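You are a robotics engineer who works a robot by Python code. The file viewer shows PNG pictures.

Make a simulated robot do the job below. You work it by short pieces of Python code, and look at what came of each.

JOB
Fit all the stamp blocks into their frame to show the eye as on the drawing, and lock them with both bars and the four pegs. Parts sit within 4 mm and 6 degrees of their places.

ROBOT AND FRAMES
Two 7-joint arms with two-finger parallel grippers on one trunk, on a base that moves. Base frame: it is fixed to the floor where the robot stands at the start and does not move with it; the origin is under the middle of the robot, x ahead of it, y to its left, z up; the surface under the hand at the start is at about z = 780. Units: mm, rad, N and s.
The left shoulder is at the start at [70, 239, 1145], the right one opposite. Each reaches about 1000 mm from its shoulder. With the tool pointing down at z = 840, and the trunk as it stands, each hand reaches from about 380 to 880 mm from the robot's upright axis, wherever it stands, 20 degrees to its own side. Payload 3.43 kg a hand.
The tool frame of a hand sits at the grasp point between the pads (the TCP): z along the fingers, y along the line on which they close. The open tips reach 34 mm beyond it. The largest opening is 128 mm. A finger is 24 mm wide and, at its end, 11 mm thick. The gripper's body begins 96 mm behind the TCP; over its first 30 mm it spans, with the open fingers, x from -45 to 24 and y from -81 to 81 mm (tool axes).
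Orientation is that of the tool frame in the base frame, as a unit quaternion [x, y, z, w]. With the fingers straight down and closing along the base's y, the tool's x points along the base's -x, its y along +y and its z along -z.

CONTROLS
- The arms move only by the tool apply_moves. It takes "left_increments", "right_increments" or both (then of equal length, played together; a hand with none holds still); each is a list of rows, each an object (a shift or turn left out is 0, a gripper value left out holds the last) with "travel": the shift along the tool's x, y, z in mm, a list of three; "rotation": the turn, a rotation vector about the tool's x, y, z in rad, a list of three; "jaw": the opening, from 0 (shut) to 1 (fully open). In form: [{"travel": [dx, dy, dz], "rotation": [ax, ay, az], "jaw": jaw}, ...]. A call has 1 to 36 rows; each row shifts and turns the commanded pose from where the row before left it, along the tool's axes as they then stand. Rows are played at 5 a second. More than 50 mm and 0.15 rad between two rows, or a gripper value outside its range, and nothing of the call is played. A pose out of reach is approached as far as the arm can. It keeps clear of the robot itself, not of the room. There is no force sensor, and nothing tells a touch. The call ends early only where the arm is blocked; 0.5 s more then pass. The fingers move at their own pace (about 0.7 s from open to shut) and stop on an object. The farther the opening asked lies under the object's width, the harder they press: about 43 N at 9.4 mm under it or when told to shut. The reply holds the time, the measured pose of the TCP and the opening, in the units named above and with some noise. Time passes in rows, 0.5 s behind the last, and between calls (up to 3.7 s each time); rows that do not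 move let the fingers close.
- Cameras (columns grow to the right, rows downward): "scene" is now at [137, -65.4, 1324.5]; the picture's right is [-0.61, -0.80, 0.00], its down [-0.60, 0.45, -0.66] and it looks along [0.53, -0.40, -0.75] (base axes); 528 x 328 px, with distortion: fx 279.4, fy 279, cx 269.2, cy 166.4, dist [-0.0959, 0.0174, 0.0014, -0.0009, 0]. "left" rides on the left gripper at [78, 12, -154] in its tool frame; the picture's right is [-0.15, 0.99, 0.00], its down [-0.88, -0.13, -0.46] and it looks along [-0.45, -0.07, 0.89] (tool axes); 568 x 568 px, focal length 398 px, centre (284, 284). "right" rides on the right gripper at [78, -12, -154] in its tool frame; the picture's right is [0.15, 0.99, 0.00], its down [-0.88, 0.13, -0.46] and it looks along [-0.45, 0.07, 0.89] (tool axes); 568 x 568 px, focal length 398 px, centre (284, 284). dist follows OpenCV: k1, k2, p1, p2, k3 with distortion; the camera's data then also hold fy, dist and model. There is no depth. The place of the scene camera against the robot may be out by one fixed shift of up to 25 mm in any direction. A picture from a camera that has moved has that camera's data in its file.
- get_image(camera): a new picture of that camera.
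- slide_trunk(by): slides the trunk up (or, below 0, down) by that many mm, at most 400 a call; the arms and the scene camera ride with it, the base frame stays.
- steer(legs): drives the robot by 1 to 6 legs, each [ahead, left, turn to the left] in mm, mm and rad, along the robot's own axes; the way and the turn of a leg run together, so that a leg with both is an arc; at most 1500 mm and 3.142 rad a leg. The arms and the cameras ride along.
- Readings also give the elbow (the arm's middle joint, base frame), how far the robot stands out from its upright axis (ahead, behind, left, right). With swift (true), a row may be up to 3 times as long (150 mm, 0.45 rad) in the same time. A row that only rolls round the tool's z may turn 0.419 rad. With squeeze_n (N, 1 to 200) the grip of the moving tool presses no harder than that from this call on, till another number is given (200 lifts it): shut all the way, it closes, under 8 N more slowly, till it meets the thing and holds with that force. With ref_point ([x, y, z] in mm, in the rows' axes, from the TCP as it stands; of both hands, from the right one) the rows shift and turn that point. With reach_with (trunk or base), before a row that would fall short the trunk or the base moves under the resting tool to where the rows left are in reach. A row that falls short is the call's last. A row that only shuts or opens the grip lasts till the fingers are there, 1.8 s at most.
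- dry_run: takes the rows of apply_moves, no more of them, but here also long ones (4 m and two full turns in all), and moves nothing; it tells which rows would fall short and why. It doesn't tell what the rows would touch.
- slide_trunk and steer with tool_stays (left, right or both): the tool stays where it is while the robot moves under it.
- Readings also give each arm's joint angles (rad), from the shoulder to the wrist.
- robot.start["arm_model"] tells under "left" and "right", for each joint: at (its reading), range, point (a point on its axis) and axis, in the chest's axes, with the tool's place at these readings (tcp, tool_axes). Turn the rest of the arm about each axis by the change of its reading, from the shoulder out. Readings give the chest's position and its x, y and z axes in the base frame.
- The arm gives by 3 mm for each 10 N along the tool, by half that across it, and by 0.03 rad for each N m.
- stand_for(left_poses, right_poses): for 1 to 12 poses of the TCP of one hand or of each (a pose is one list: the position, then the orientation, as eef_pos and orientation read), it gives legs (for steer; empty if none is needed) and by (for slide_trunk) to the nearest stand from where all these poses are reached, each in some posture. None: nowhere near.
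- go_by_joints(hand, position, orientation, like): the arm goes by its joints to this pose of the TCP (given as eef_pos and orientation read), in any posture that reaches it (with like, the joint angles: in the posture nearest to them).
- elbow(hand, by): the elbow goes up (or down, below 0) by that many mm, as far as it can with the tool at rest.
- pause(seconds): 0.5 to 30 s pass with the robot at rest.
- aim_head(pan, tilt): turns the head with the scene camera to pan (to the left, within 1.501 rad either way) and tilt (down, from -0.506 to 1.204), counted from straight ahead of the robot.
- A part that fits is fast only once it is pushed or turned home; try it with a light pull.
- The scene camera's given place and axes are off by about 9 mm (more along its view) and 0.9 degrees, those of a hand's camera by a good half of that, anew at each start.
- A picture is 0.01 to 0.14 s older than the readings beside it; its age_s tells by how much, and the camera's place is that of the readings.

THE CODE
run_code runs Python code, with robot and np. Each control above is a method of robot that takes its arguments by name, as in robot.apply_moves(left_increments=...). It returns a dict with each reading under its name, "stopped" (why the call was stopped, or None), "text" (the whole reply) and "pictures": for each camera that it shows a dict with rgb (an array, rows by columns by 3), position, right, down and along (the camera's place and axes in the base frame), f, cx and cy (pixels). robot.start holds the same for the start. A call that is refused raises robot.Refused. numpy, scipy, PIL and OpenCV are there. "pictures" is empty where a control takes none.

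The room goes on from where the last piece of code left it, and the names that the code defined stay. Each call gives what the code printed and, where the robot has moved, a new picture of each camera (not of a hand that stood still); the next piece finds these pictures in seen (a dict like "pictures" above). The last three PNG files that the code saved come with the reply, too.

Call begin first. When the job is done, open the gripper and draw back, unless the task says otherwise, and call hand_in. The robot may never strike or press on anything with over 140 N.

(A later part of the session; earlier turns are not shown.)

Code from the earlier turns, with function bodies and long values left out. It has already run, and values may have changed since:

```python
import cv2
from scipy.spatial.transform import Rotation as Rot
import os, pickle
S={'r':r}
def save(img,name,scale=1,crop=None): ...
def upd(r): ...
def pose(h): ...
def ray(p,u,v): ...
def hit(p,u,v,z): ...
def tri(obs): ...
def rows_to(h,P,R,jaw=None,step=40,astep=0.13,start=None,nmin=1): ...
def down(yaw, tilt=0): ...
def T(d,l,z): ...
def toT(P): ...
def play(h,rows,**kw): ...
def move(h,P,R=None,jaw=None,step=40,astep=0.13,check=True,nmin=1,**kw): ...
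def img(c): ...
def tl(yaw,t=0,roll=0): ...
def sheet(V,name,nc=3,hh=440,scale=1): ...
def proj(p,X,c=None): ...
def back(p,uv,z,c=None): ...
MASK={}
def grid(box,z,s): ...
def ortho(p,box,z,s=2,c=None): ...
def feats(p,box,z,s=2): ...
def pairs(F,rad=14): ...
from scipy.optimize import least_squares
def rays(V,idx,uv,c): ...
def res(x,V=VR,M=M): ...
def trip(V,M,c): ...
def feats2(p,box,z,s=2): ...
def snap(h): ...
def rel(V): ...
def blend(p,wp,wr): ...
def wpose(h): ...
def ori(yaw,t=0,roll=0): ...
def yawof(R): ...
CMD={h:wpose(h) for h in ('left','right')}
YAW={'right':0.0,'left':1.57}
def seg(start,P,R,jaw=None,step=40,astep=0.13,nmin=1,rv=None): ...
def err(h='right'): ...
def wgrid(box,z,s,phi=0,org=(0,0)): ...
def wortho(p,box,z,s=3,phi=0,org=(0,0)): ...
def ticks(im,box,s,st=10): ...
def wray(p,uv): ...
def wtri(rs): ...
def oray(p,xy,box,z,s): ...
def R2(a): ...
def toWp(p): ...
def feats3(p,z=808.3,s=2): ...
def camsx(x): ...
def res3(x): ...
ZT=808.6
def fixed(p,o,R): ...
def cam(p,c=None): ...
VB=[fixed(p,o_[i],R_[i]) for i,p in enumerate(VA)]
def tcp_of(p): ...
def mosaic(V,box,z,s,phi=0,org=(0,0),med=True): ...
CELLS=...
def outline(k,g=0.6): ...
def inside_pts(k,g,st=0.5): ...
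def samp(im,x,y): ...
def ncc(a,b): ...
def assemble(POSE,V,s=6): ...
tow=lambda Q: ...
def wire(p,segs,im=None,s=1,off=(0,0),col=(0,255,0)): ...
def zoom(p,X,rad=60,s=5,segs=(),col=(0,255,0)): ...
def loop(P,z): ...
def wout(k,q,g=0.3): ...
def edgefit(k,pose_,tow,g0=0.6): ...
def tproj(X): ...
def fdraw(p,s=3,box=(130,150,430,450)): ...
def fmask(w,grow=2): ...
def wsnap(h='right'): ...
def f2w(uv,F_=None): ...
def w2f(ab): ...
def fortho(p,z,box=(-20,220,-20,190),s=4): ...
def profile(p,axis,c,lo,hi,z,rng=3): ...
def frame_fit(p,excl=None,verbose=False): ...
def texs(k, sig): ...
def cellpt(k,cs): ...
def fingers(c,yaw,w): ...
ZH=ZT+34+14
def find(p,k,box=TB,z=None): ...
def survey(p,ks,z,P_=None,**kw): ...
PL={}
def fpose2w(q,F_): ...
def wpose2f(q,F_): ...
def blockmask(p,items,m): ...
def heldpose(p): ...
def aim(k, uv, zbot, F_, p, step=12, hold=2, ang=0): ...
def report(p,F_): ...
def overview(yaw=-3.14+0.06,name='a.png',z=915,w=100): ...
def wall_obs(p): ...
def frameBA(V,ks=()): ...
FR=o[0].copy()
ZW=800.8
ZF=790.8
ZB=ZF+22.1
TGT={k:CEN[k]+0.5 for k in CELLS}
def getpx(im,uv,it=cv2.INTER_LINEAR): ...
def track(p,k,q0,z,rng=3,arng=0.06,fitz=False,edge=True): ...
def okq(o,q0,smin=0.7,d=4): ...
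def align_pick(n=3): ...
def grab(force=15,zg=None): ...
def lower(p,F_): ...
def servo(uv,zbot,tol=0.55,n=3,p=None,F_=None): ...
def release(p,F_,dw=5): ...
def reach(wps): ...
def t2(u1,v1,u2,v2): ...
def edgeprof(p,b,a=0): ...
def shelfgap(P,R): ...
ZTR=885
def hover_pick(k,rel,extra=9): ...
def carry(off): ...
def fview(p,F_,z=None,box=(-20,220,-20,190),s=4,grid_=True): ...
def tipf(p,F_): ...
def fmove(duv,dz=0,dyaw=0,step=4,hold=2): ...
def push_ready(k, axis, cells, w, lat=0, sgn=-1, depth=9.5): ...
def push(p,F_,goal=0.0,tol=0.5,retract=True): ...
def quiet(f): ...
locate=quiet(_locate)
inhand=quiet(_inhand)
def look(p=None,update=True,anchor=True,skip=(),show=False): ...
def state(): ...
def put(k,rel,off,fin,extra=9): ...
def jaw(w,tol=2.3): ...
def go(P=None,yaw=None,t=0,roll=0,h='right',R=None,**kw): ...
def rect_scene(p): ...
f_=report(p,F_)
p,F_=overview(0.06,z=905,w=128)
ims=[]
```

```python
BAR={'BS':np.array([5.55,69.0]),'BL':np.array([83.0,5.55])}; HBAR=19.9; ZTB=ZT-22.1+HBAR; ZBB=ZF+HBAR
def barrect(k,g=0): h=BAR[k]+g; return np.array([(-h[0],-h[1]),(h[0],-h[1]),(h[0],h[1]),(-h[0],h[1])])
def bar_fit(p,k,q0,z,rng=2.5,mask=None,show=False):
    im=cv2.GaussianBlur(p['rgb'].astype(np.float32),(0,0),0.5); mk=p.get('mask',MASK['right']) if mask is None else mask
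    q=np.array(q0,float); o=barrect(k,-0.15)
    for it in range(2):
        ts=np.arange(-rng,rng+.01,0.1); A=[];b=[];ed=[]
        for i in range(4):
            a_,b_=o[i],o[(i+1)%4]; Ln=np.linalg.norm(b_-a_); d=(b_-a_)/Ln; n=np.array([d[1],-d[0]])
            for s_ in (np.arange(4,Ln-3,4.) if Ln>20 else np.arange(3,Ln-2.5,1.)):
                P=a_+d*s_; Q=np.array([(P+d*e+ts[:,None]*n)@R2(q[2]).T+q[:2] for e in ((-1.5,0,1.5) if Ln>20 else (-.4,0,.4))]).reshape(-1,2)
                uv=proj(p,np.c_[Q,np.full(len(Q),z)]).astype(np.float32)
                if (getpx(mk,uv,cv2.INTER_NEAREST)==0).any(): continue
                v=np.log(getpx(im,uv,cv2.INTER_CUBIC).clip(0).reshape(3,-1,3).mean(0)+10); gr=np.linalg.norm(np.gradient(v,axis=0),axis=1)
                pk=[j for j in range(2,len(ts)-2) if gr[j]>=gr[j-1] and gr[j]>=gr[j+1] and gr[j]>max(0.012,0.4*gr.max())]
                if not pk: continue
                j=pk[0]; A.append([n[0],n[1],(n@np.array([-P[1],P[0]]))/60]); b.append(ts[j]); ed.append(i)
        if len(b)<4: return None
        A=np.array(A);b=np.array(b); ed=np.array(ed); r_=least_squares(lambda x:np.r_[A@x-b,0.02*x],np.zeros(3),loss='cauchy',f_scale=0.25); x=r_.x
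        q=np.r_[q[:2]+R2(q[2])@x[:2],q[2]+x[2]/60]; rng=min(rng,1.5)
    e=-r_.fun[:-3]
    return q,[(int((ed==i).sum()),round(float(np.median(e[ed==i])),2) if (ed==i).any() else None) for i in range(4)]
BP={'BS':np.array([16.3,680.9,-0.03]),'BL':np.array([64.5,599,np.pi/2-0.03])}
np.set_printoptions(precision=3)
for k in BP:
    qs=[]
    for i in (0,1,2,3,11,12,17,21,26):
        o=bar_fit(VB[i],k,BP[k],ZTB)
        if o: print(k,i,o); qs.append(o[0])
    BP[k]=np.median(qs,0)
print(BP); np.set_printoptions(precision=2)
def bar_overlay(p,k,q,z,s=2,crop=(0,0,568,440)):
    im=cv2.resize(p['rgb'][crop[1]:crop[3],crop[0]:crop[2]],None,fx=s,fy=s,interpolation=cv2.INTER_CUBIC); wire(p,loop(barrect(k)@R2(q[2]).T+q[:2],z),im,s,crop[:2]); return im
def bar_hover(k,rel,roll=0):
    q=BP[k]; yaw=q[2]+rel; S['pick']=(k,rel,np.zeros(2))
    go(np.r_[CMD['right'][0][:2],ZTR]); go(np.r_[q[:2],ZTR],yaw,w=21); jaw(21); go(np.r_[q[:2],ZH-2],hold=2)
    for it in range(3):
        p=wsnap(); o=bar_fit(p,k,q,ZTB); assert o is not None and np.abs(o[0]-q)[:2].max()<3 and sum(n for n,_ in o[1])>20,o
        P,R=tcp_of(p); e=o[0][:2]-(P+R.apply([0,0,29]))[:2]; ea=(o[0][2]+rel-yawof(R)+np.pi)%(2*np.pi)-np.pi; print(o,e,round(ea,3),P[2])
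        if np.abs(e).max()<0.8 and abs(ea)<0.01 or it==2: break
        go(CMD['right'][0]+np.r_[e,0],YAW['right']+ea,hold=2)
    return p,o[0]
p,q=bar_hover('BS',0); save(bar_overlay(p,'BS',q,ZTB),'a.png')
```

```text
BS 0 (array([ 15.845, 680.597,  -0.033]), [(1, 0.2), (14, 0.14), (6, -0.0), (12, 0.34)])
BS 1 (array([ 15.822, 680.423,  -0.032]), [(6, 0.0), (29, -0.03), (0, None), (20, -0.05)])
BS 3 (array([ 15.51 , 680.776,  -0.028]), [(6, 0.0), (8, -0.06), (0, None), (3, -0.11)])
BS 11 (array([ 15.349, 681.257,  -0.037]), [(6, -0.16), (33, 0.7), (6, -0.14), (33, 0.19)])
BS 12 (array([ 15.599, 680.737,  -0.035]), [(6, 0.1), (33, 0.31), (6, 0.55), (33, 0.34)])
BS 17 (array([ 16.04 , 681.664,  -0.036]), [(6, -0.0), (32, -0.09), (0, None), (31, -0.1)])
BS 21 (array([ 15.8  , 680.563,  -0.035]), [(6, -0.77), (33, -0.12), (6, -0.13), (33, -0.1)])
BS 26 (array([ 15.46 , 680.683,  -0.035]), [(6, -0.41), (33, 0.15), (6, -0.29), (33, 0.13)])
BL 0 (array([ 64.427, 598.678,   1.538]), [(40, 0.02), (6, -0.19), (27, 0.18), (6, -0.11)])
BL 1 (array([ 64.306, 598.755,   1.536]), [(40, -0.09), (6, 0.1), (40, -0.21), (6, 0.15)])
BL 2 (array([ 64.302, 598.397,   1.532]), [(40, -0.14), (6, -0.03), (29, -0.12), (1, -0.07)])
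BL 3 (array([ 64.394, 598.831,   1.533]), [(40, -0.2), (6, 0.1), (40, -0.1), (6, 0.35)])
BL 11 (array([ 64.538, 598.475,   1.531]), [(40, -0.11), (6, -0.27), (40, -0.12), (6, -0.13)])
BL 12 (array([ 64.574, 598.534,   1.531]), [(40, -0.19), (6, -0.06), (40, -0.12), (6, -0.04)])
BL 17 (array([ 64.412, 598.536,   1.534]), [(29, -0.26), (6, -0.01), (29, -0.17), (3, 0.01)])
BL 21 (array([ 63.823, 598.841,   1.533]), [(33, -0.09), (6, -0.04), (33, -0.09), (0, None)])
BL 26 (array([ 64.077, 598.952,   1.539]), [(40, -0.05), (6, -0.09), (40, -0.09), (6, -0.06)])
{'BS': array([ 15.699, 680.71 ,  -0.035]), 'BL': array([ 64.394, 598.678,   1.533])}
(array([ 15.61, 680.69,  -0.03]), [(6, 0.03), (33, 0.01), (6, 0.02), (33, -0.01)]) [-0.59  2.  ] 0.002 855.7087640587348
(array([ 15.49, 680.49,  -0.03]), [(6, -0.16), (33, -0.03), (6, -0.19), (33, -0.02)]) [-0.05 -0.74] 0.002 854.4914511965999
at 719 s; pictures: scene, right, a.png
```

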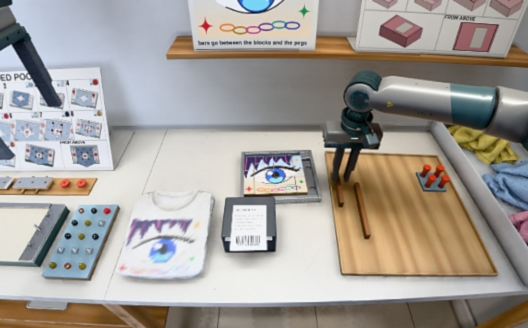

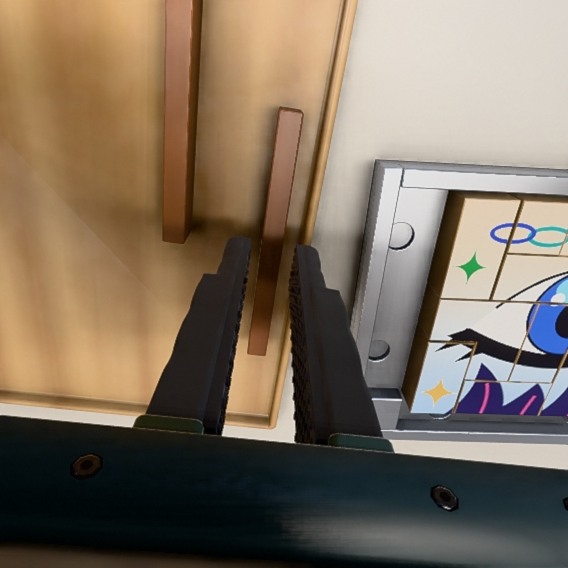

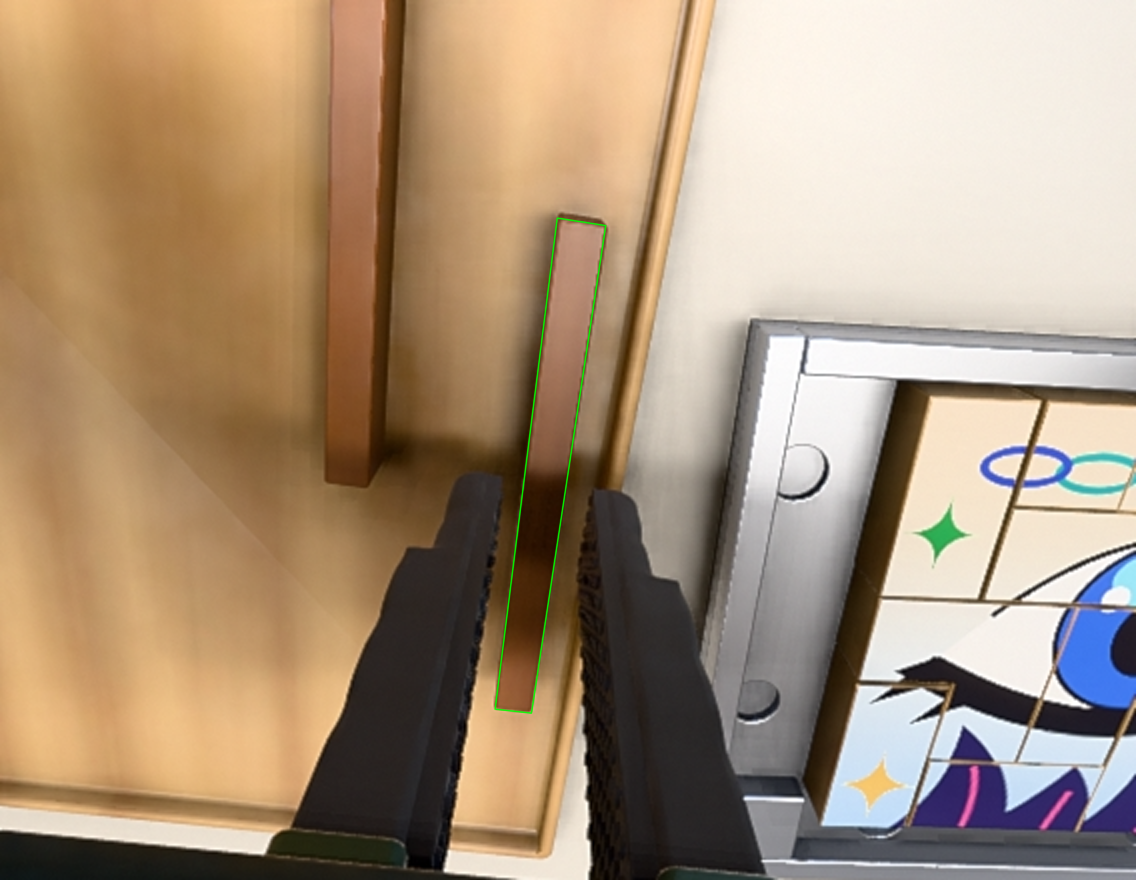

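```python
def bar_grab(p,q,force=20):
    k=S['pick'][0]; z=tcp_of(p)[0][2]
    go(CMD['right'][0]+[0,0,ZTB+34-7.3-z],step=10,hold=2); p=wsnap(); o=bar_fit(p,k,q,ZTB); print('down',o,tcp_of(p)[0]); z1=tcp_of(p)[0][2]
    assert np.abs(o[0]-q)[:2].max()<3 and z1<ZTB+34-4.5
    go(w=0,hold=4,squeeze_n=force); p=wsnap(); o=bar_fit(p,k,o[0],ZTB); P,R=tcp_of(p); q=o[0]
    S['inhand']=(R.inv().apply(np.r_[q[:2],ZTB]-P),(q[2]-yawof(R)+np.pi)%(2*np.pi)-np.pi); print('gripped',p['w'],o,S['inhand'])
    go(CMD['right'][0]+[0,0,12],step=6); go(np.r_[CMD['right'][0][:2],ZTR],hold=1)
    return bar_inhand()
def bar_inhand(p=None):
    k=S['pick'][0]; p=wsnap() if p is None else p; q,z=heldpose(p); o=bar_fit(p,k,q,z,rng=1.5)
    print(' bar in hand d',None if o is None else ((o[0]-q)*[1,1,57.3],o[1]),'w',p['w']); assert 9<p['w']<12
    return p
BPL={}
def barmask(p,k,q,z,m):
    m=m.copy(); o=barrect(k,1.5)@R2(q[2]).T+q[:2]; X=np.vstack([np.c_[o,np.full(4,z)],np.c_[o,np.full(4,max(z-20,ZW-1))]]); cv2.fillConvexPoly(m,cv2.convexHull(np.round(proj(p,X)).astype(np.int32)),0); return m
def bar_locate(p,held=True):
    p2=dict(p); m=p['mask']
    if held: m=barmask(p,S['pick'][0],*heldpose(p),m)
    for k,q in BPL.items(): m=barmask(p,k,fpose2w(q,FR),ZBB,m)
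    p2['mask']=m; return locate(p2)
def bar_report(p,F_):
    q,z=heldpose(p); f_=wpose2f(q,F_); print(' bar at',f_[:2],'ang',round(np.degrees(f_[2]),2),'bottom above floor',round(z-HBAR-ZF,1)); return f_,z-HBAR-ZF
def bar_aim(uv,hb,F_,p,step=5):
    q,z=heldpose(p); P,R=tcp_of(p); t,a=S['inhand']; ea=(F_[2]-q[2]+np.pi)%(2*np.pi)-np.pi
    Rz=Rot.from_euler('z',ea); Pn=np.r_[f2w(uv,F_),ZF+hb+HBAR]-(Rz*R).apply(t)
    go(CMD['right'][0]+Pn-P,R=Rz*CMD['right'][1],step=step,hold=2)
def bar_servo(uv,hb,tol=(0.6,0.6),n=4):
    for it in range(n+1):
        p=bar_inhand(); F_,obs=bar_locate(p); f_,h_=bar_report(p,F_)
        if (np.abs(f_[:2]-uv)<tol).all() and abs(f_[2])<0.008 and abs(h_-hb)<2 or it==n: break
        assert np.abs(f_[:2]-uv).max()<6
        bar_aim(uv,hb,F_,p)
    return p,F_
p=bar_grab(p,q)
t,a=S['inhand']; yaw=FR[2]-a; uvB=np.array([188.8,70.3])
P=np.r_[f2w(uvB),ZB+4+HBAR]-ori(yaw).apply(t); go(np.r_[P[:2],ZTR],yaw); go(P,step=15,hold=2)
p,F_=bar_servo(uvB,26)
save(bar_overlay(p,'BS',*heldpose(p)),'a.png')
```

```text
down (array([ 15.53, 680.71,  -0.03]), [(6, -0.25), (33, -0.08), (6, -0.35), (33, -0.02)]) [ 15.71 681.87 835.08]
gripped 10.5 (array([ 15.4 , 681.26,  -0.03]), [(6, -0.03), (13, -0.34), (5, -0.02), (19, -0.1)]) (array([ 1.14, -0.03, 28.91]), np.float64(0.004773015867250763))
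 bar in hand d (array([ 0.06,  0.15, -0.1 ]), [(6, 0.02), (13, -0.48), (4, 0.08), (19, -0.14)]) w 10.5
 bar in hand d (array([-0.24, -0.07, -0.35]), [(5, -0.02), (13, -0.1), (4, 0.02), (19, -0.11)]) w 10.5
 bar at [189.38  68.69] ang -0.32 bottom above floor 28.8
 bar in hand d (array([-0.19, -0.24, -0.35]), [(6, -0.13), (13, -0.13), (4, -0.27), (19, -0.08)]) w 10.5
 bar at [189.24  70.24] ang 0.21 bottom above floor 25.5
at 728 s; pictures: scene, right, a.png
```

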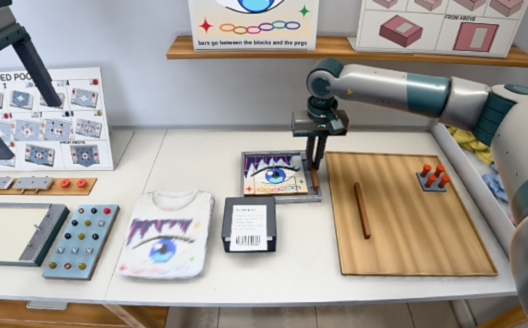

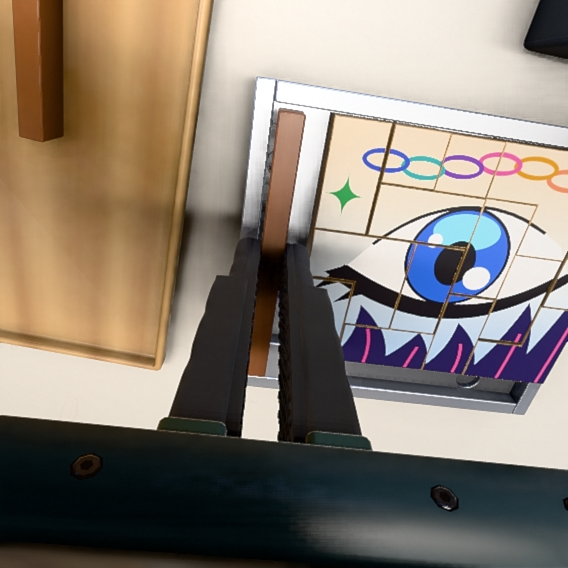

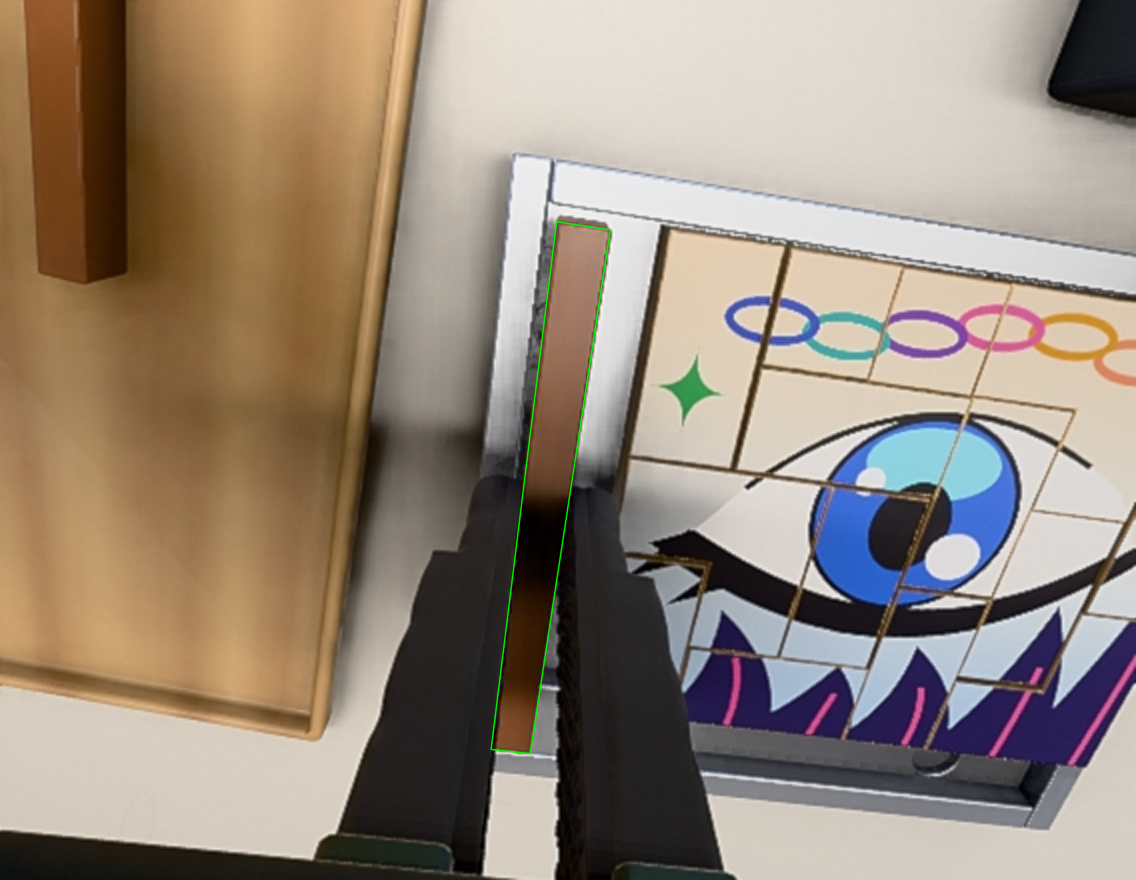

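```python
bar_aim(uvB,13,F_,p); p,F_=bar_servo(uvB,13,tol=(0.8,0.4))
a_=fview(p,F_,ZW,(160,215,-15,30),10,False)
bar_aim(uvB,7,F_,p,step=2); p=bar_inhand(); F_,obs=bar_locate(p); f_,h_=bar_report(p,F_); assert h_<9
bar_aim(uvB,1.5,F_,p,step=2); p,F_=bar_servo(uvB,1.5,tol=(0.8,0.7))
save(np.hstack([a_,fview(p,F_,ZW,(160,215,-15,30),10,False)]),'a.png')
```

```text
bar in hand d (array([-0.23, -0.09, -0.34]), [(5, 0.05), (13, -0.11), (4, -0.0), (19, -0.09)]) w 10.5
 bar at [188.64  70.92] ang 0.15 bottom above floor 12.3
 bar in hand d (array([-0.24, -0.11, -0.36]), [(6, 0.01), (13, -0.09), (4, -0.01), (19, -0.2)]) w 10.5
 bar at [188.69  70.2 ] ang -0.35 bottom above floor 13.1
 bar in hand d (array([-0.19, -0.57, -0.31]), [(6, 0.72), (13, -0.12), (4, 0.18), (19, -0.08)]) w 10.5
 frame [-0.75 -0.16 -0.31] walls 4 blocks 11 moved {'D4': (0.5, 0.0, -0.2)}
 bar at [189.48  70.23] ang 0.14 bottom above floor 6.4
 bar in hand d (array([-0.23, -0.41, -0.33]), [(6, 0.03), (13, -0.11), (4, 0.07), (19, -0.16)]) w 10.5
 bar at [188.5   70.68] ang 0.14 bottom above floor 1.3
at 732 s; pictures: scene, right, a.png
```

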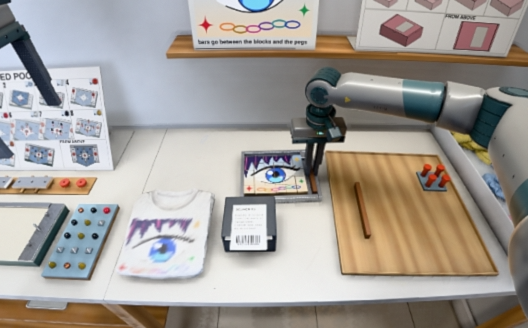

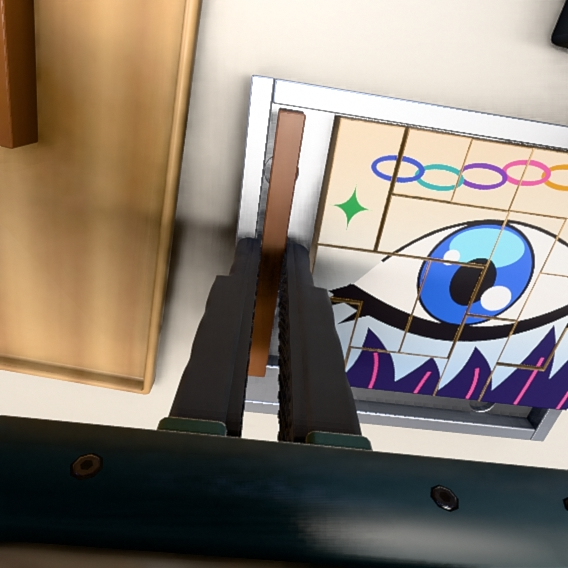

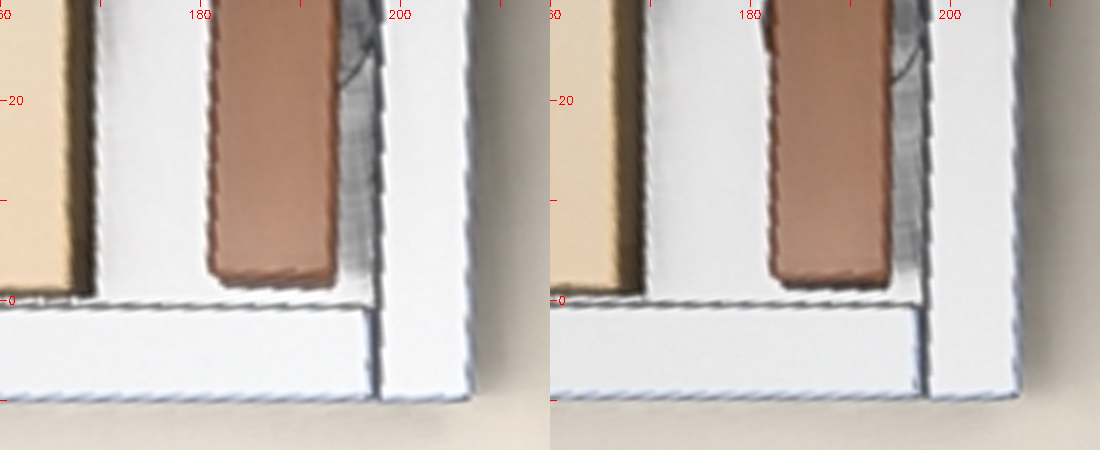

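```python
def bar_release(p,F_,w=15):
    k=S['pick'][0]; f_,h_=bar_report(p,F_); go(CMD['right'][0]+[0,0,-h_-0.8],step=2,hold=2); p=bar_inhand(); F_,obs=bar_locate(p); f_,h_=bar_report(p,F_)
    go(w=w,hold=4); print('opened',S['r']['right_gripper_width']); assert S['r']['right_gripper_width']>12.5
    go(CMD['right'][0]+[0,0,8],step=3); go(CMD['right'][0]+[0,0,14],step=8,hold=1); BPL[k]=f_
    return bar_look(k)
def bar_look(k,pred=None,rng=2.0):
    if pred is not None: BPL[k]=pred
    p=wsnap(); F_,obs=bar_locate(p,False); o=bar_fit(p,k,fpose2w(BPL[k],F_),ZBB,rng=rng); BPL[k]=wpose2f(o[0],F_); print(' bar',k,BPL[k]*[1,1,57.3],o[1])
    for kk,v in obs.items():
        if v[1]>0.8 and v[2]>0.6 and np.abs((v[0]-PL[kk])*[1,1,30]).max()>0.6: PL[kk]=v[0]
    return p,F_
p,F_=bar_release(p,F_)
c=np.array([BPL['BS'][0]+5.55+12+4,70.3]); go(np.r_[CMD['right'][0][:2],ZB+34+12]); go(np.r_[f2w(c),ZB+34+10],FR[2]-np.pi/2,-0.03,w=60); jaw(60)
p,F_=bar_look('BS'); t,z,a=tipf(p,F_); print(t,z-ZF,a)
def fmove(duv,dz=0,dyaw=0,step=4,hold=2):
    go(CMD['right'][0]+np.r_[R2(FR[2])@np.array(duv,float),dz],R=Rot.from_euler('z',dyaw)*CMD['right'][1],step=step,hold=hold)
fmove(c-t,0,-np.pi/2-a); p,F_=bar_look('BS'); t,z,a=tipf(p,F_); print(t,z-ZF,a)
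fmove([0,0],ZF+12.5-z,step=5); p,F_=bar_look('BS'); t,z,a=tipf(p,F_); print(t,z-ZF,a)
save(bar_overlay(p,'BS',fpose2w(BPL['BS'],F_),ZBB),'a.png')
```

```text
bar at [188.5   70.68] ang 0.14 bottom above floor 1.3
 bar in hand d (array([-0.24,  0.02, -0.34]), [(6, -0.08), (13, -0.08), (4, -0.17), (19, -0.12)]) w 10.5
 frame [-0.52  1.08 -0.33] walls 4 blocks 11 moved {'L2': (0.3, -0.0, -0.9)}
 bar at [188.82  69.56] ang 0.17 bottom above floor 0.3
opened 14.6
 frame [-0.07  0.46  0.52] walls 6 blocks 12 moved {'L2': (0.3, 0.0, -0.9)}
 bar BS [188.97  69.66  -0.16] [(6, 0.12), (15, -0.09), (6, 0.38), (25, -0.06)]
 bar BS [188.98  69.68  -0.18] [(6, 0.29), (33, 0.31), (6, 0.76), (33, -0.0)]
[211.1   69.04] 34.27156464167956 -1.57069012047836
 bar BS [188.81  69.57  -0.04] [(6, 0.1), (33, 0.47), (6, 0.8), (33, 0.01)]
[210.59  70.4 ] 34.62033889201007 -1.570390402043729
 bar BS [189.04  69.55   0.13] [(6, 0.11), (24, 0.14), (6, 0.89), (33, 0.13)]
[210.1   71.37] 12.341193568722588 -1.5693902375741824
at 743 s; pictures: scene, right, a.png
```

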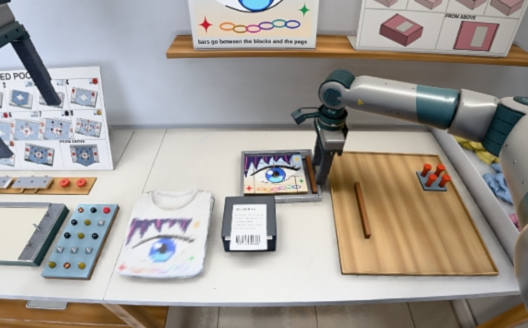

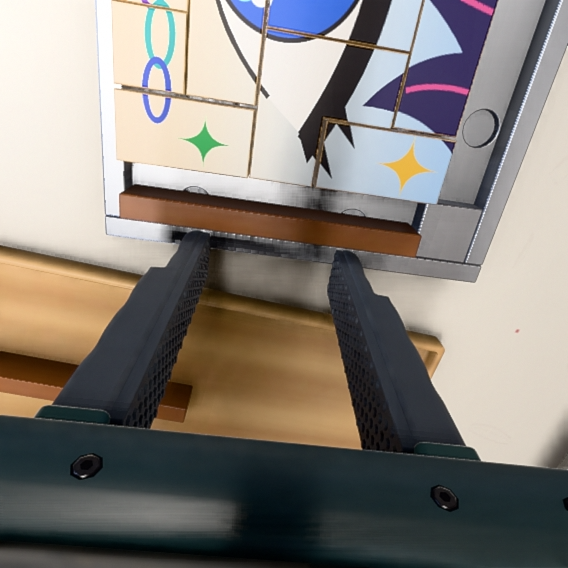

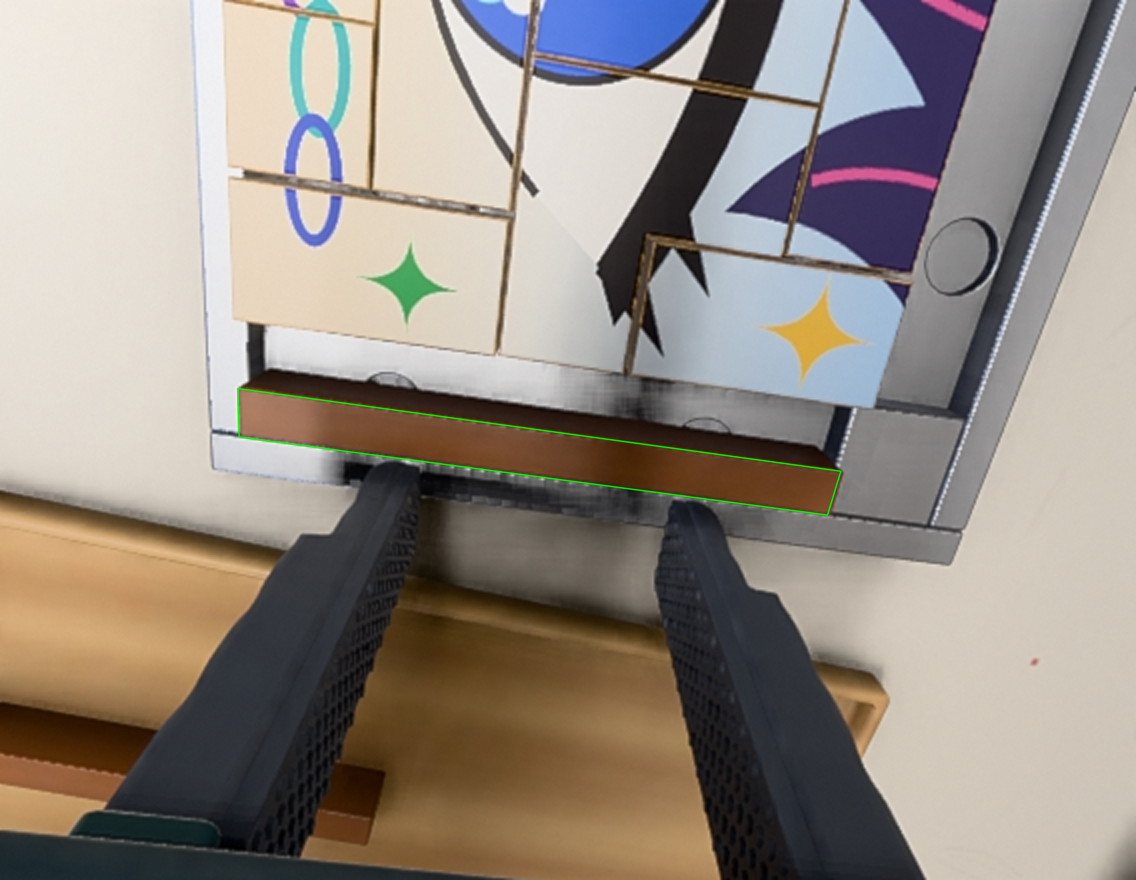

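```python
def bar_push(k,axis,goal,gapf):
    global p,F_
    e=np.eye(2)[axis]
    for it in range(8):
        q=BPL[k].copy(); gap=gapf(p,F_,q); rem=q[axis]-goal; print('gap',round(gap,1),'rem',round(rem,1))
        if rem<0.4: break
        if gap>2.0 and it>0: raise RuntimeError('bar ahead of the finger: tipping?')
        d=min(3 if it==0 else 6,rem-1.5) if rem>3 else rem-0.1
        fmove(-e*(d+(gap if gap>1 else 0)),step=1.5)
        p,F_=bar_look(k,q-np.r_[e*d,0])
bar_push('BS',0,173.9,lambda p,F_,q:tipf(p,F_)[0][0]-12-q[0]-5.55)
fmove([2.5,0],hold=0); fmove([0,0],25,step=8,hold=1); p,F_=bar_look('BS'); state()
save(fview(p,F_,ZB,(100,215,-15,185),4.5),'a.png')
```

```text
gap 3.5 rem 15.1
 bar BS [185.87  70.16   0.14] [(6, 0.55), (23, 0.04), (6, 0.1), (33, 0.02)]
gap 0.3 rem 12.0
 bar BS [179.99  70.27   0.06] [(6, 0.77), (23, 0.39), (6, 0.08), (33, 0.11)]
gap 0.3 rem 6.1
 bar BS [175.29  70.43   0.15] [(6, 0.78), (24, 0.2), (6, 0.12), (33, 0.1)]
gap 0.3 rem 1.4
 bar BS [175.    70.43   0.2 ] [(6, 0.83), (24, -0.08), (6, 0.12), (33, -0.01)]
gap -0.1 rem 1.1
 bar BS [174.15  70.46   0.07] [(6, 0.86), (24, 0.1), (6, 0.09), (33, 0.01)]
gap 0.1 rem 0.3
 bar BS [173.91  70.13   0.09] [(6, 0.2), (33, 0.09), (6, 0.2), (33, 0.01)]
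 placed: {'S1': (-0.8, 1.4, 0.6), 'D6': (-0.8, 0.8, 0.0), 'L3': (0.2, -0.2, 0.2), 'D4': (-0.0, -0.7, 0.2), 'L1': (0.1, 0.4, -0.2), 'D7': (-0.3, -0.7, -0.2), 'D1': (0.1, -0.2, -0.1), 'S2': (-0.1, -0.1, 0.3), 'S3': (-0.5, -0.2, 0.2), 'D8': (-0.6, -0.0, 0.0), 'D9': (0.3, -0.1, 0.5), 'D5': (0.3, 0.2, 0.1), 'L2': (-0.2, -0.0, 0.1), 'D2': (-0.6, -0.0, 0.1), 'D3': (0.0, 0.3, 0.2)}
at 750 s; pictures: scene, right, a.png
```

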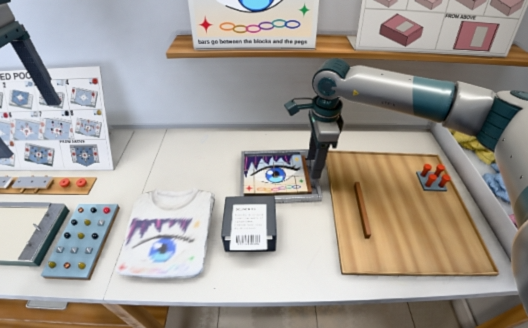

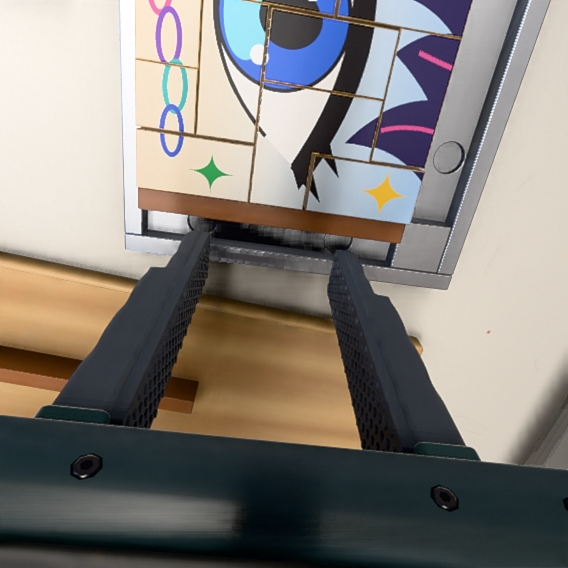

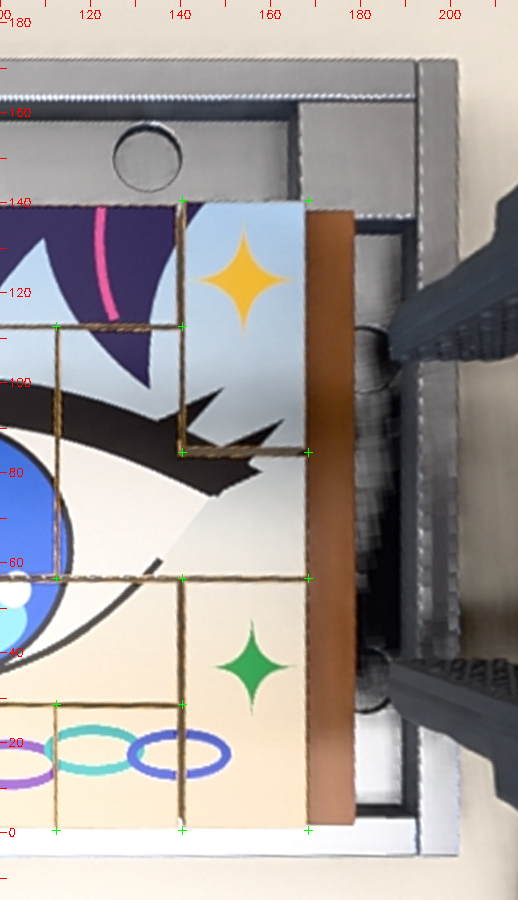

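```python
go(np.r_[CMD['right'][0][:2],ZTR],YAW['right'],0)
p,q=bar_hover('BL',-np.pi/2); p=bar_grab(p,q)
t,a=S['inhand']; yaw=FR[2]-a; uvB=np.array([84.5,160.2]); print(yaw)
go([-40,690,ZTR],yaw,0,-0.05)
P=np.r_[f2w(uvB),ZB+5+HBAR]-ori(yaw,0,-0.05).apply(t); print(shelfgap(P,ori(yaw,0,-0.05)))
go(np.r_[P[0],P[1]-40,ZTR-10]); go(np.r_[P[:2],ZTR-12],step=10); go(P,step=15,hold=2)
p,F_=bar_servo(uvB,26); print(err())
save(bar_overlay(p,'BL',*heldpose(p)),'a.png')
```

```text
(array([ 63.92, 598.3 ,   1.54]), [(40, -0.02), (6, 0.02), (40, -0.06), (6, 0.03)]) [-0.86  0.01] 0.004 858.0687885428691
(array([ 63.89, 598.33,   1.54]), [(40, -0.11), (6, 0.0), (40, -0.09), (6, 0.05)]) [-0.32 -0.24] 0.004 857.7693608457653
down (array([ 63.52, 597.6 ,   1.54]), [(40, -0.09), (6, -1.23), (40, -0.09), (6, -0.12)]) [ 64.09 596.38 831.6 ]
gripped 10.7 (array([ 64.75, 598.47,   1.53]), [(15, -0.46), (4, -0.78), (27, -0.03), (6, -0.12)]) (array([-1.25, -0.38, 25.47]), np.float64(1.570731761207342))
 bar in hand d (array([-0.29,  0.04,  0.25]), [(15, -0.58), (4, -0.72), (27, -0.09), (6, -0.08)]) w 10.7
-1.509824818908876
13.418514776410575
 bar in hand d (array([0.15, 0.26, 0.27]), [(15, 0.01), (4, -0.95), (27, -0.01), (6, -0.05)]) w 10.7
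 frame [-0.05  0.19  0.23] walls 5 blocks 9 moved {'D4': (0.5, 0.0, -0.1)}
 bar at [ 85.8 160.6] ang -0.07 bottom above floor 29.0
 bar in hand d (array([0.13, 0.26, 0.29]), [(15, -0.01), (4, -0.79), (27, 0.01), (6, -0.06)]) w 10.7
 bar at [ 84.16 159.87] ang -0.1 bottom above floor 27.3
(array([-0.26,  0.24,  2.84]), array([ 4.64, -5.  , -2.58]))
at 769 s; pictures: scene, right, a.png
```

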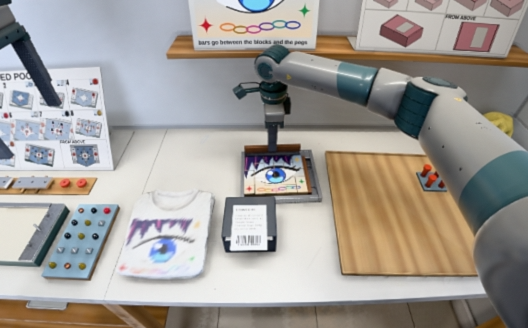

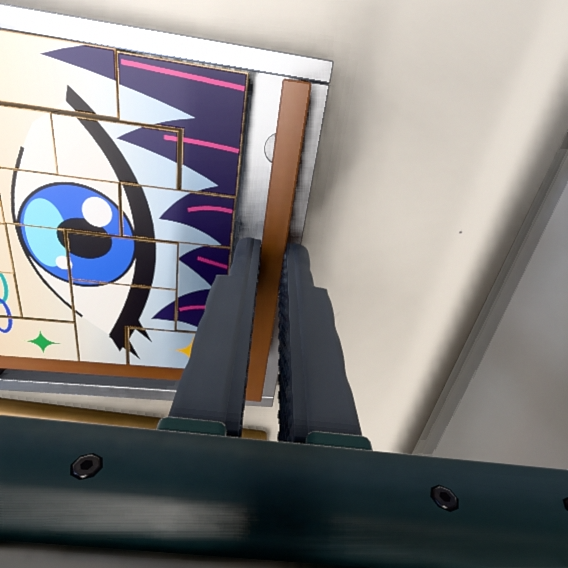

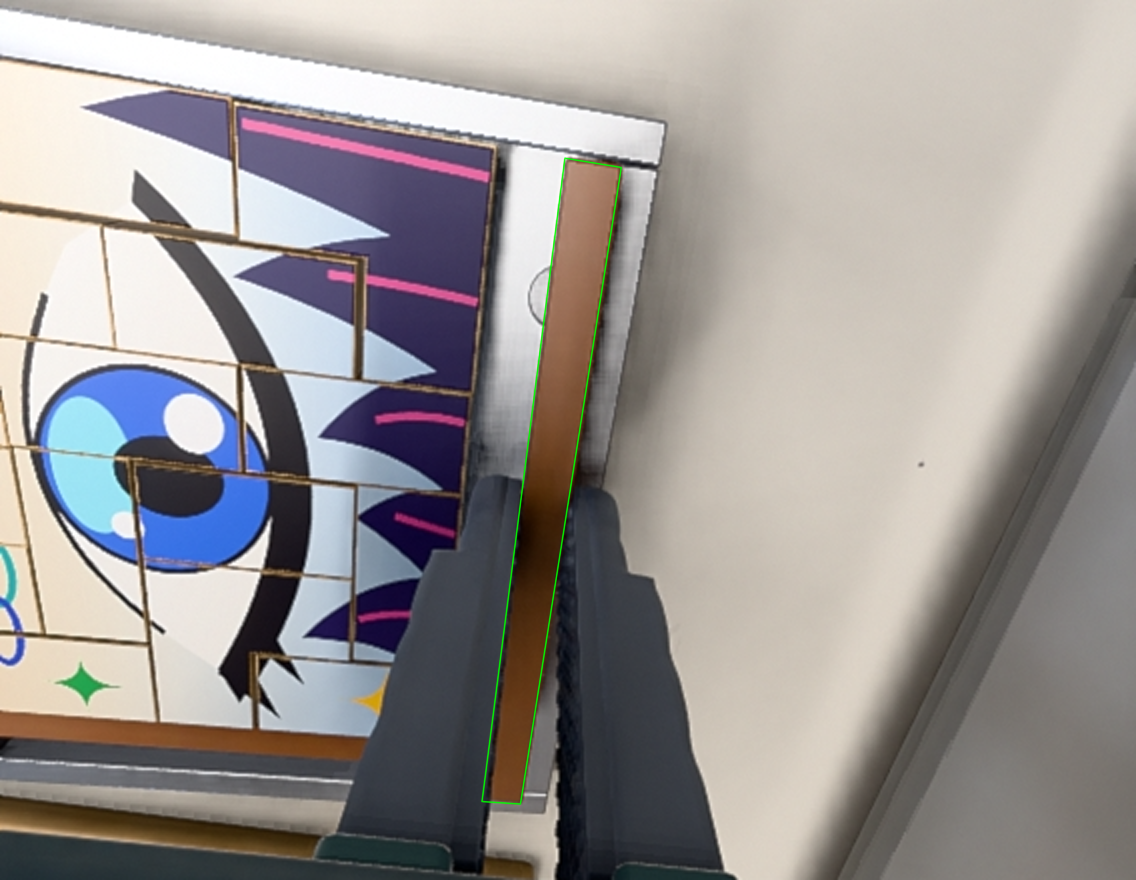

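```python
t,a=S['inhand']; S['inhand']=(t+[0,0,0.8],a); q,z=heldpose(p); o=bar_fit(p,'BL',q,z,rng=1.5); P,R=tcp_of(p)
S['inhand']=(R.inv().apply(np.r_[o[0][:2],z]-P),(o[0][2]-yawof(R)+np.pi)%(2*np.pi)-np.pi); print(o,S['inhand'])
uvB=np.array([84.5,160.4])
F_,obs=bar_locate(p); bar_aim(uvB,13,F_,p,step=3); p,F_=bar_servo(uvB,13,tol=(0.5,0.6))
a_=fview(p,F_,ZW,(-15,40,135,185),10,False)
bar_aim(uvB,7,F_,p,step=2); p=bar_inhand(); F_,obs=bar_locate(p); f_,h_=bar_report(p,F_); assert h_<9
bar_aim(uvB,2,F_,p,step=2); p,F_=bar_servo(uvB,2,tol=(0.8,0.7))
save(np.hstack([a_,fview(p,F_,ZW,(-15,40,135,185),10,False)]),'a.png')
```

```text
(array([-169.18,  793.86,    0.07]), [(15, 0.01), (4, -0.07), (27, -0.0), (6, -0.03)]) (array([-1.4 , -0.08, 26.29]), np.float64(1.576175152482116))
 bar in hand d (array([-0.08, -0.03,  0.01]), [(15, 0.0), (5, -0.05), (26, -0.01), (6, -0.1)]) w 10.7
 bar at [ 84.   160.28] ang 0.23 bottom above floor 12.5
 bar in hand d (array([-0.02,  0.01,  0.02]), [(15, 0.01), (5, -0.79), (27, -0.01), (6, -0.11)]) w 10.7
 bar at [ 85.15 160.41] ang -0.24 bottom above floor 6.4
 bar in hand d (array([-0.03, -0.03,  0.  ]), [(15, -0.01), (5, -0.71), (26, -0.01), (6, -0.09)]) w 10.7
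 bar at [ 84.37 160.34] ang -0.24 bottom above floor 3.4
at 772 s; pictures: scene, right, a.png
```

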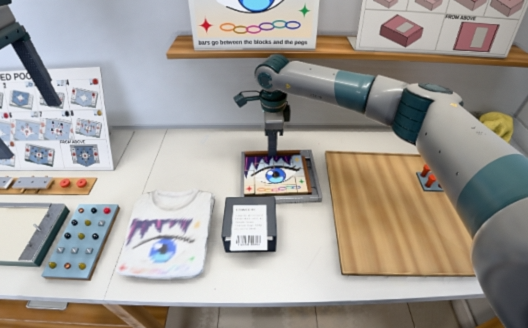

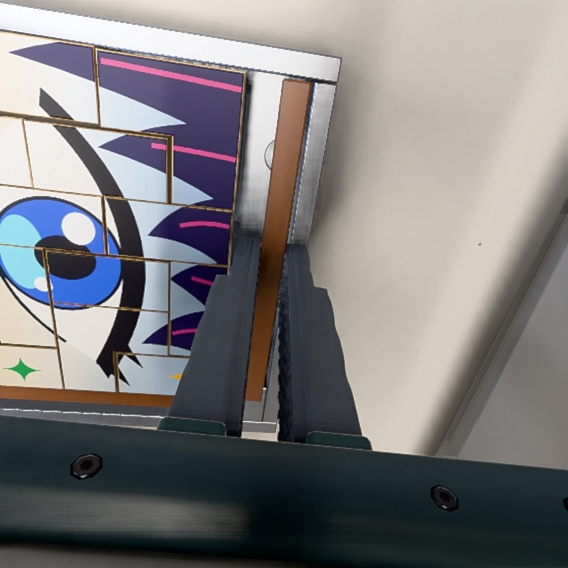

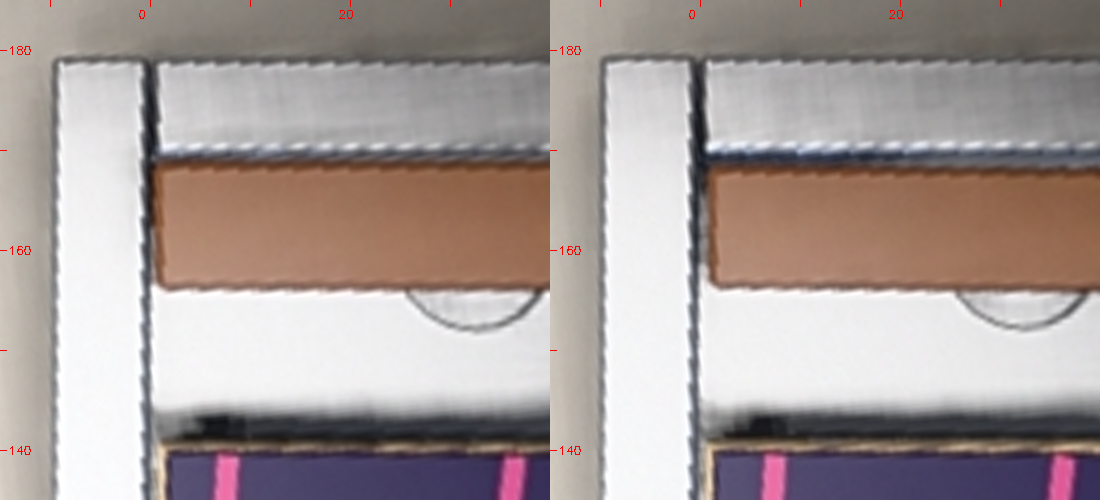

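```python
p,F_=bar_release(p,F_)
go(CMD['right'][0]+[0,-60,12]); jaw(128)
Rp=ori(FR[2]-np.pi/2,0,0.12); tp=np.array([0,64,34.])
def padf(p,F_):
    P,R=tcp_of(p); X=P+R.apply([0,p['w']/2,34]); Xn=P+R.apply([0,-p['w']/2,34]); return (X[:2]-F_[:2])@R2(F_[2]),X[2]-ZF,Xn[2]-ZB
c=np.array([84.5,BPL['BL'][1]+5.55+4]); P=np.r_[f2w(c),ZF+32]-Rp.apply(tp); print(shelfgap(P,Rp))
go(P+[0,0,10],FR[2]-np.pi/2,0,0.12,step=15); go(P,hold=2)
p,F_=bar_look('BL'); t,z,zn=padf(p,F_); print(t,z,zn)
fmove(c-t); p,F_=bar_look('BL'); t,z,zn=padf(p,F_); print(t,z,zn)
assert t[1]-BPL['BL'][1]-5.55>2.5
fmove([0,0],13-z,step=4); p,F_=bar_look('BL'); t,z,zn=padf(p,F_); print(t,z,zn)
save(bar_overlay(p,'BL',fpose2w(BPL['BL'],F_),ZBB),'a.png')
```

```text
bar at [ 84.37 160.34] ang -0.24 bottom above floor 3.4
 bar in hand d (array([-0.66,  0.19,  0.09]), [(15, 0.12), (5, -0.49), (26, 0.09), (6, -0.66)]) w 10.7
 bar at [ 84.17 159.94] ang -0.29 bottom above floor 1.3
opened 14.6
 bar BL [ 83.71 161.24  -0.38] [(17, -0.06), (6, 0.16), (33, -0.03), (6, 0.09)]
21.26753484615972
 frame [ 0.26 -0.49  0.28] walls 9 blocks 13 moved {'D4': (0.6, 0.0, -0.1)}
 bar BL [ 83.89 160.73  -0.64] [(40, -0.01), (6, -0.25), (40, 0.06), (6, -0.15)]
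[ 86.48 169.61] 33.199562286788705 26.3406885230919
 bar BL [ 83.59 161.23  -0.62] [(40, 0.09), (6, 0.31), (40, 0.1), (6, 0.14)]
[ 83.54 171.92] 34.90463035039852 27.91020410535839
 bar BL [ 83.62 161.26  -0.7 ] [(40, -0.49), (6, 0.25), (40, -0.02), (6, 0.1)]
[ 83.75 172.05] 12.16010017168253 5.225700098629886
at 783 s; pictures: scene, right, a.png
```

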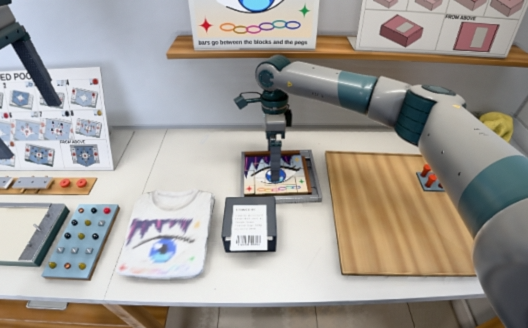

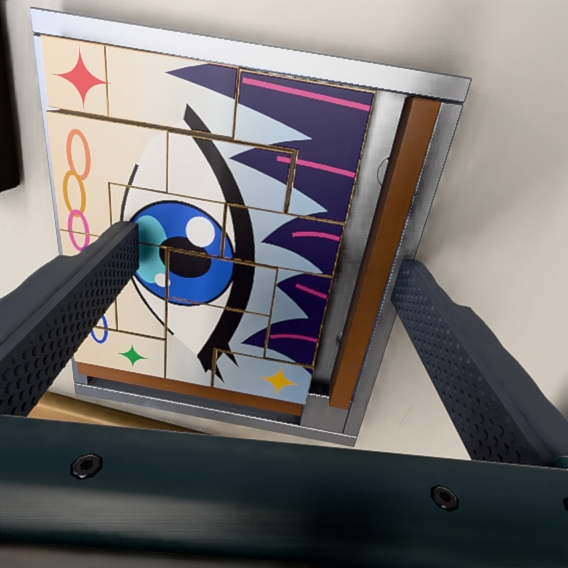

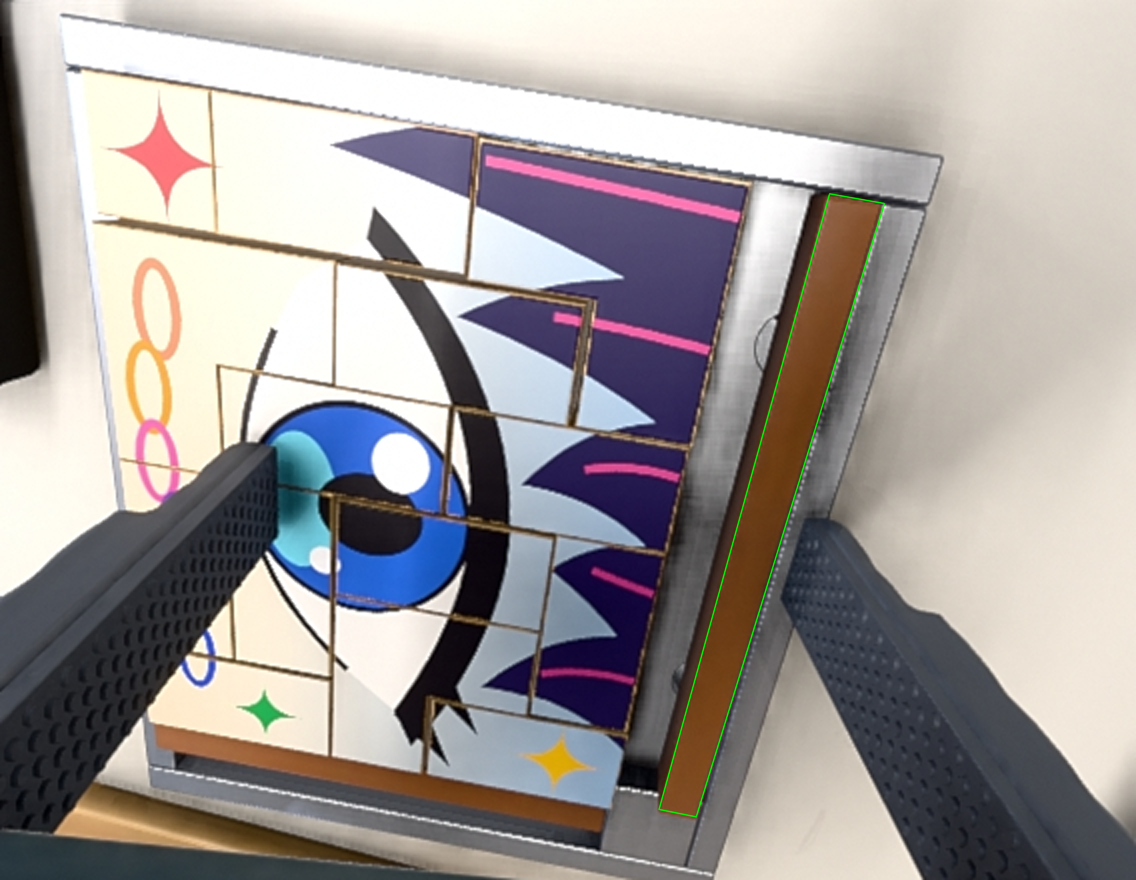

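```python
bar_push('BL',1,145.7,lambda p,F_,q:padf(p,F_)[0][1]-q[1]-5.55)
fmove([0,2.5],hold=0); fmove([0,0],25,step=8,hold=1); p,F_=bar_look('BL'); state()
save(fview(p,F_,ZF,(-15,215,100,185),5,False),'a.png')
```

```text
gap 5.2 rem 15.6
 bar BL [ 83.66 157.84  -0.23] [(40, 0.07), (6, 0.12), (31, 0.02), (6, 0.08)]
gap 0.0 rem 12.1
 bar BL [ 83.62 151.23  -0.15] [(40, 0.07), (6, -0.08), (31, 0.1), (6, -0.07)]
gap 0.2 rem 5.5
 bar BL [ 83.23 147.58  -0.06] [(40, 0.01), (6, -0.02), (31, 0.08), (6, 0.02)]
gap 0.1 rem 1.9
 frame [ 0.01 -0.55 -0.01] walls 9 blocks 14 moved {'S1': (-0.3, -0.5, -0.5), 'D3': (0.2, -0.8, -0.2)}
 bar BL [ 83.38 146.42  -0.15] [(40, 0.02), (6, 0.55), (31, 0.04), (5, 0.15)]
gap -0.1 rem 0.7
 frame [-0.72 -0.58  0.58] walls 8 blocks 14 moved {'S1': (-0.2, -0.7, -0.4), 'D6': (-0.2, -0.7, 0.3), 'L1': (-0.0, -0.6, 0.1), 'D3': (0.2, -1.1, -0.4)}
 bar BL [ 83.27 146.1   -0.13] [(40, 0.0), (6, 0.5), (31, -0.0), (6, 0.4)]
gap -0.1 rem 0.4
 frame [-0.21 -0.44 -1.18] walls 14 blocks 15 moved {'L1': (0.1, -0.8, 0.1), 'D3': (-0.1, -1.3, -0.4)}
 bar BL [ 83.34 145.74  -0.12] [(40, -0.0), (6, 0.28), (40, 0.01), (6, 0.17)]
 placed: {'S1': (-1.0, 0.7, 0.3), 'D6': (-1.0, 0.2, 0.3), 'L3': (0.2, -0.2, 0.2), 'D4': (0.6, -0.7, 0.1), 'L1': (0.2, -0.4, -0.1), 'D7': (-0.3, -0.7, -0.2), 'D1': (0.1, -0.2, -0.1), 'S2': (-0.1, -0.1, 0.3), 'S3': (-0.5, -0.2, 0.2), 'D8': (-0.6, -0.0, 0.0), 'D9': (0.3, -0.1, 0.5), 'D5': (0.3, 0.2, 0.1), 'L2': (-0.2, -0.0, 0.1), 'D2': (-0.6, -0.0, 0.1), 'D3': (0.0, 0.3, 0.2)}
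at 791 s; pictures: scene, right, a.png
```

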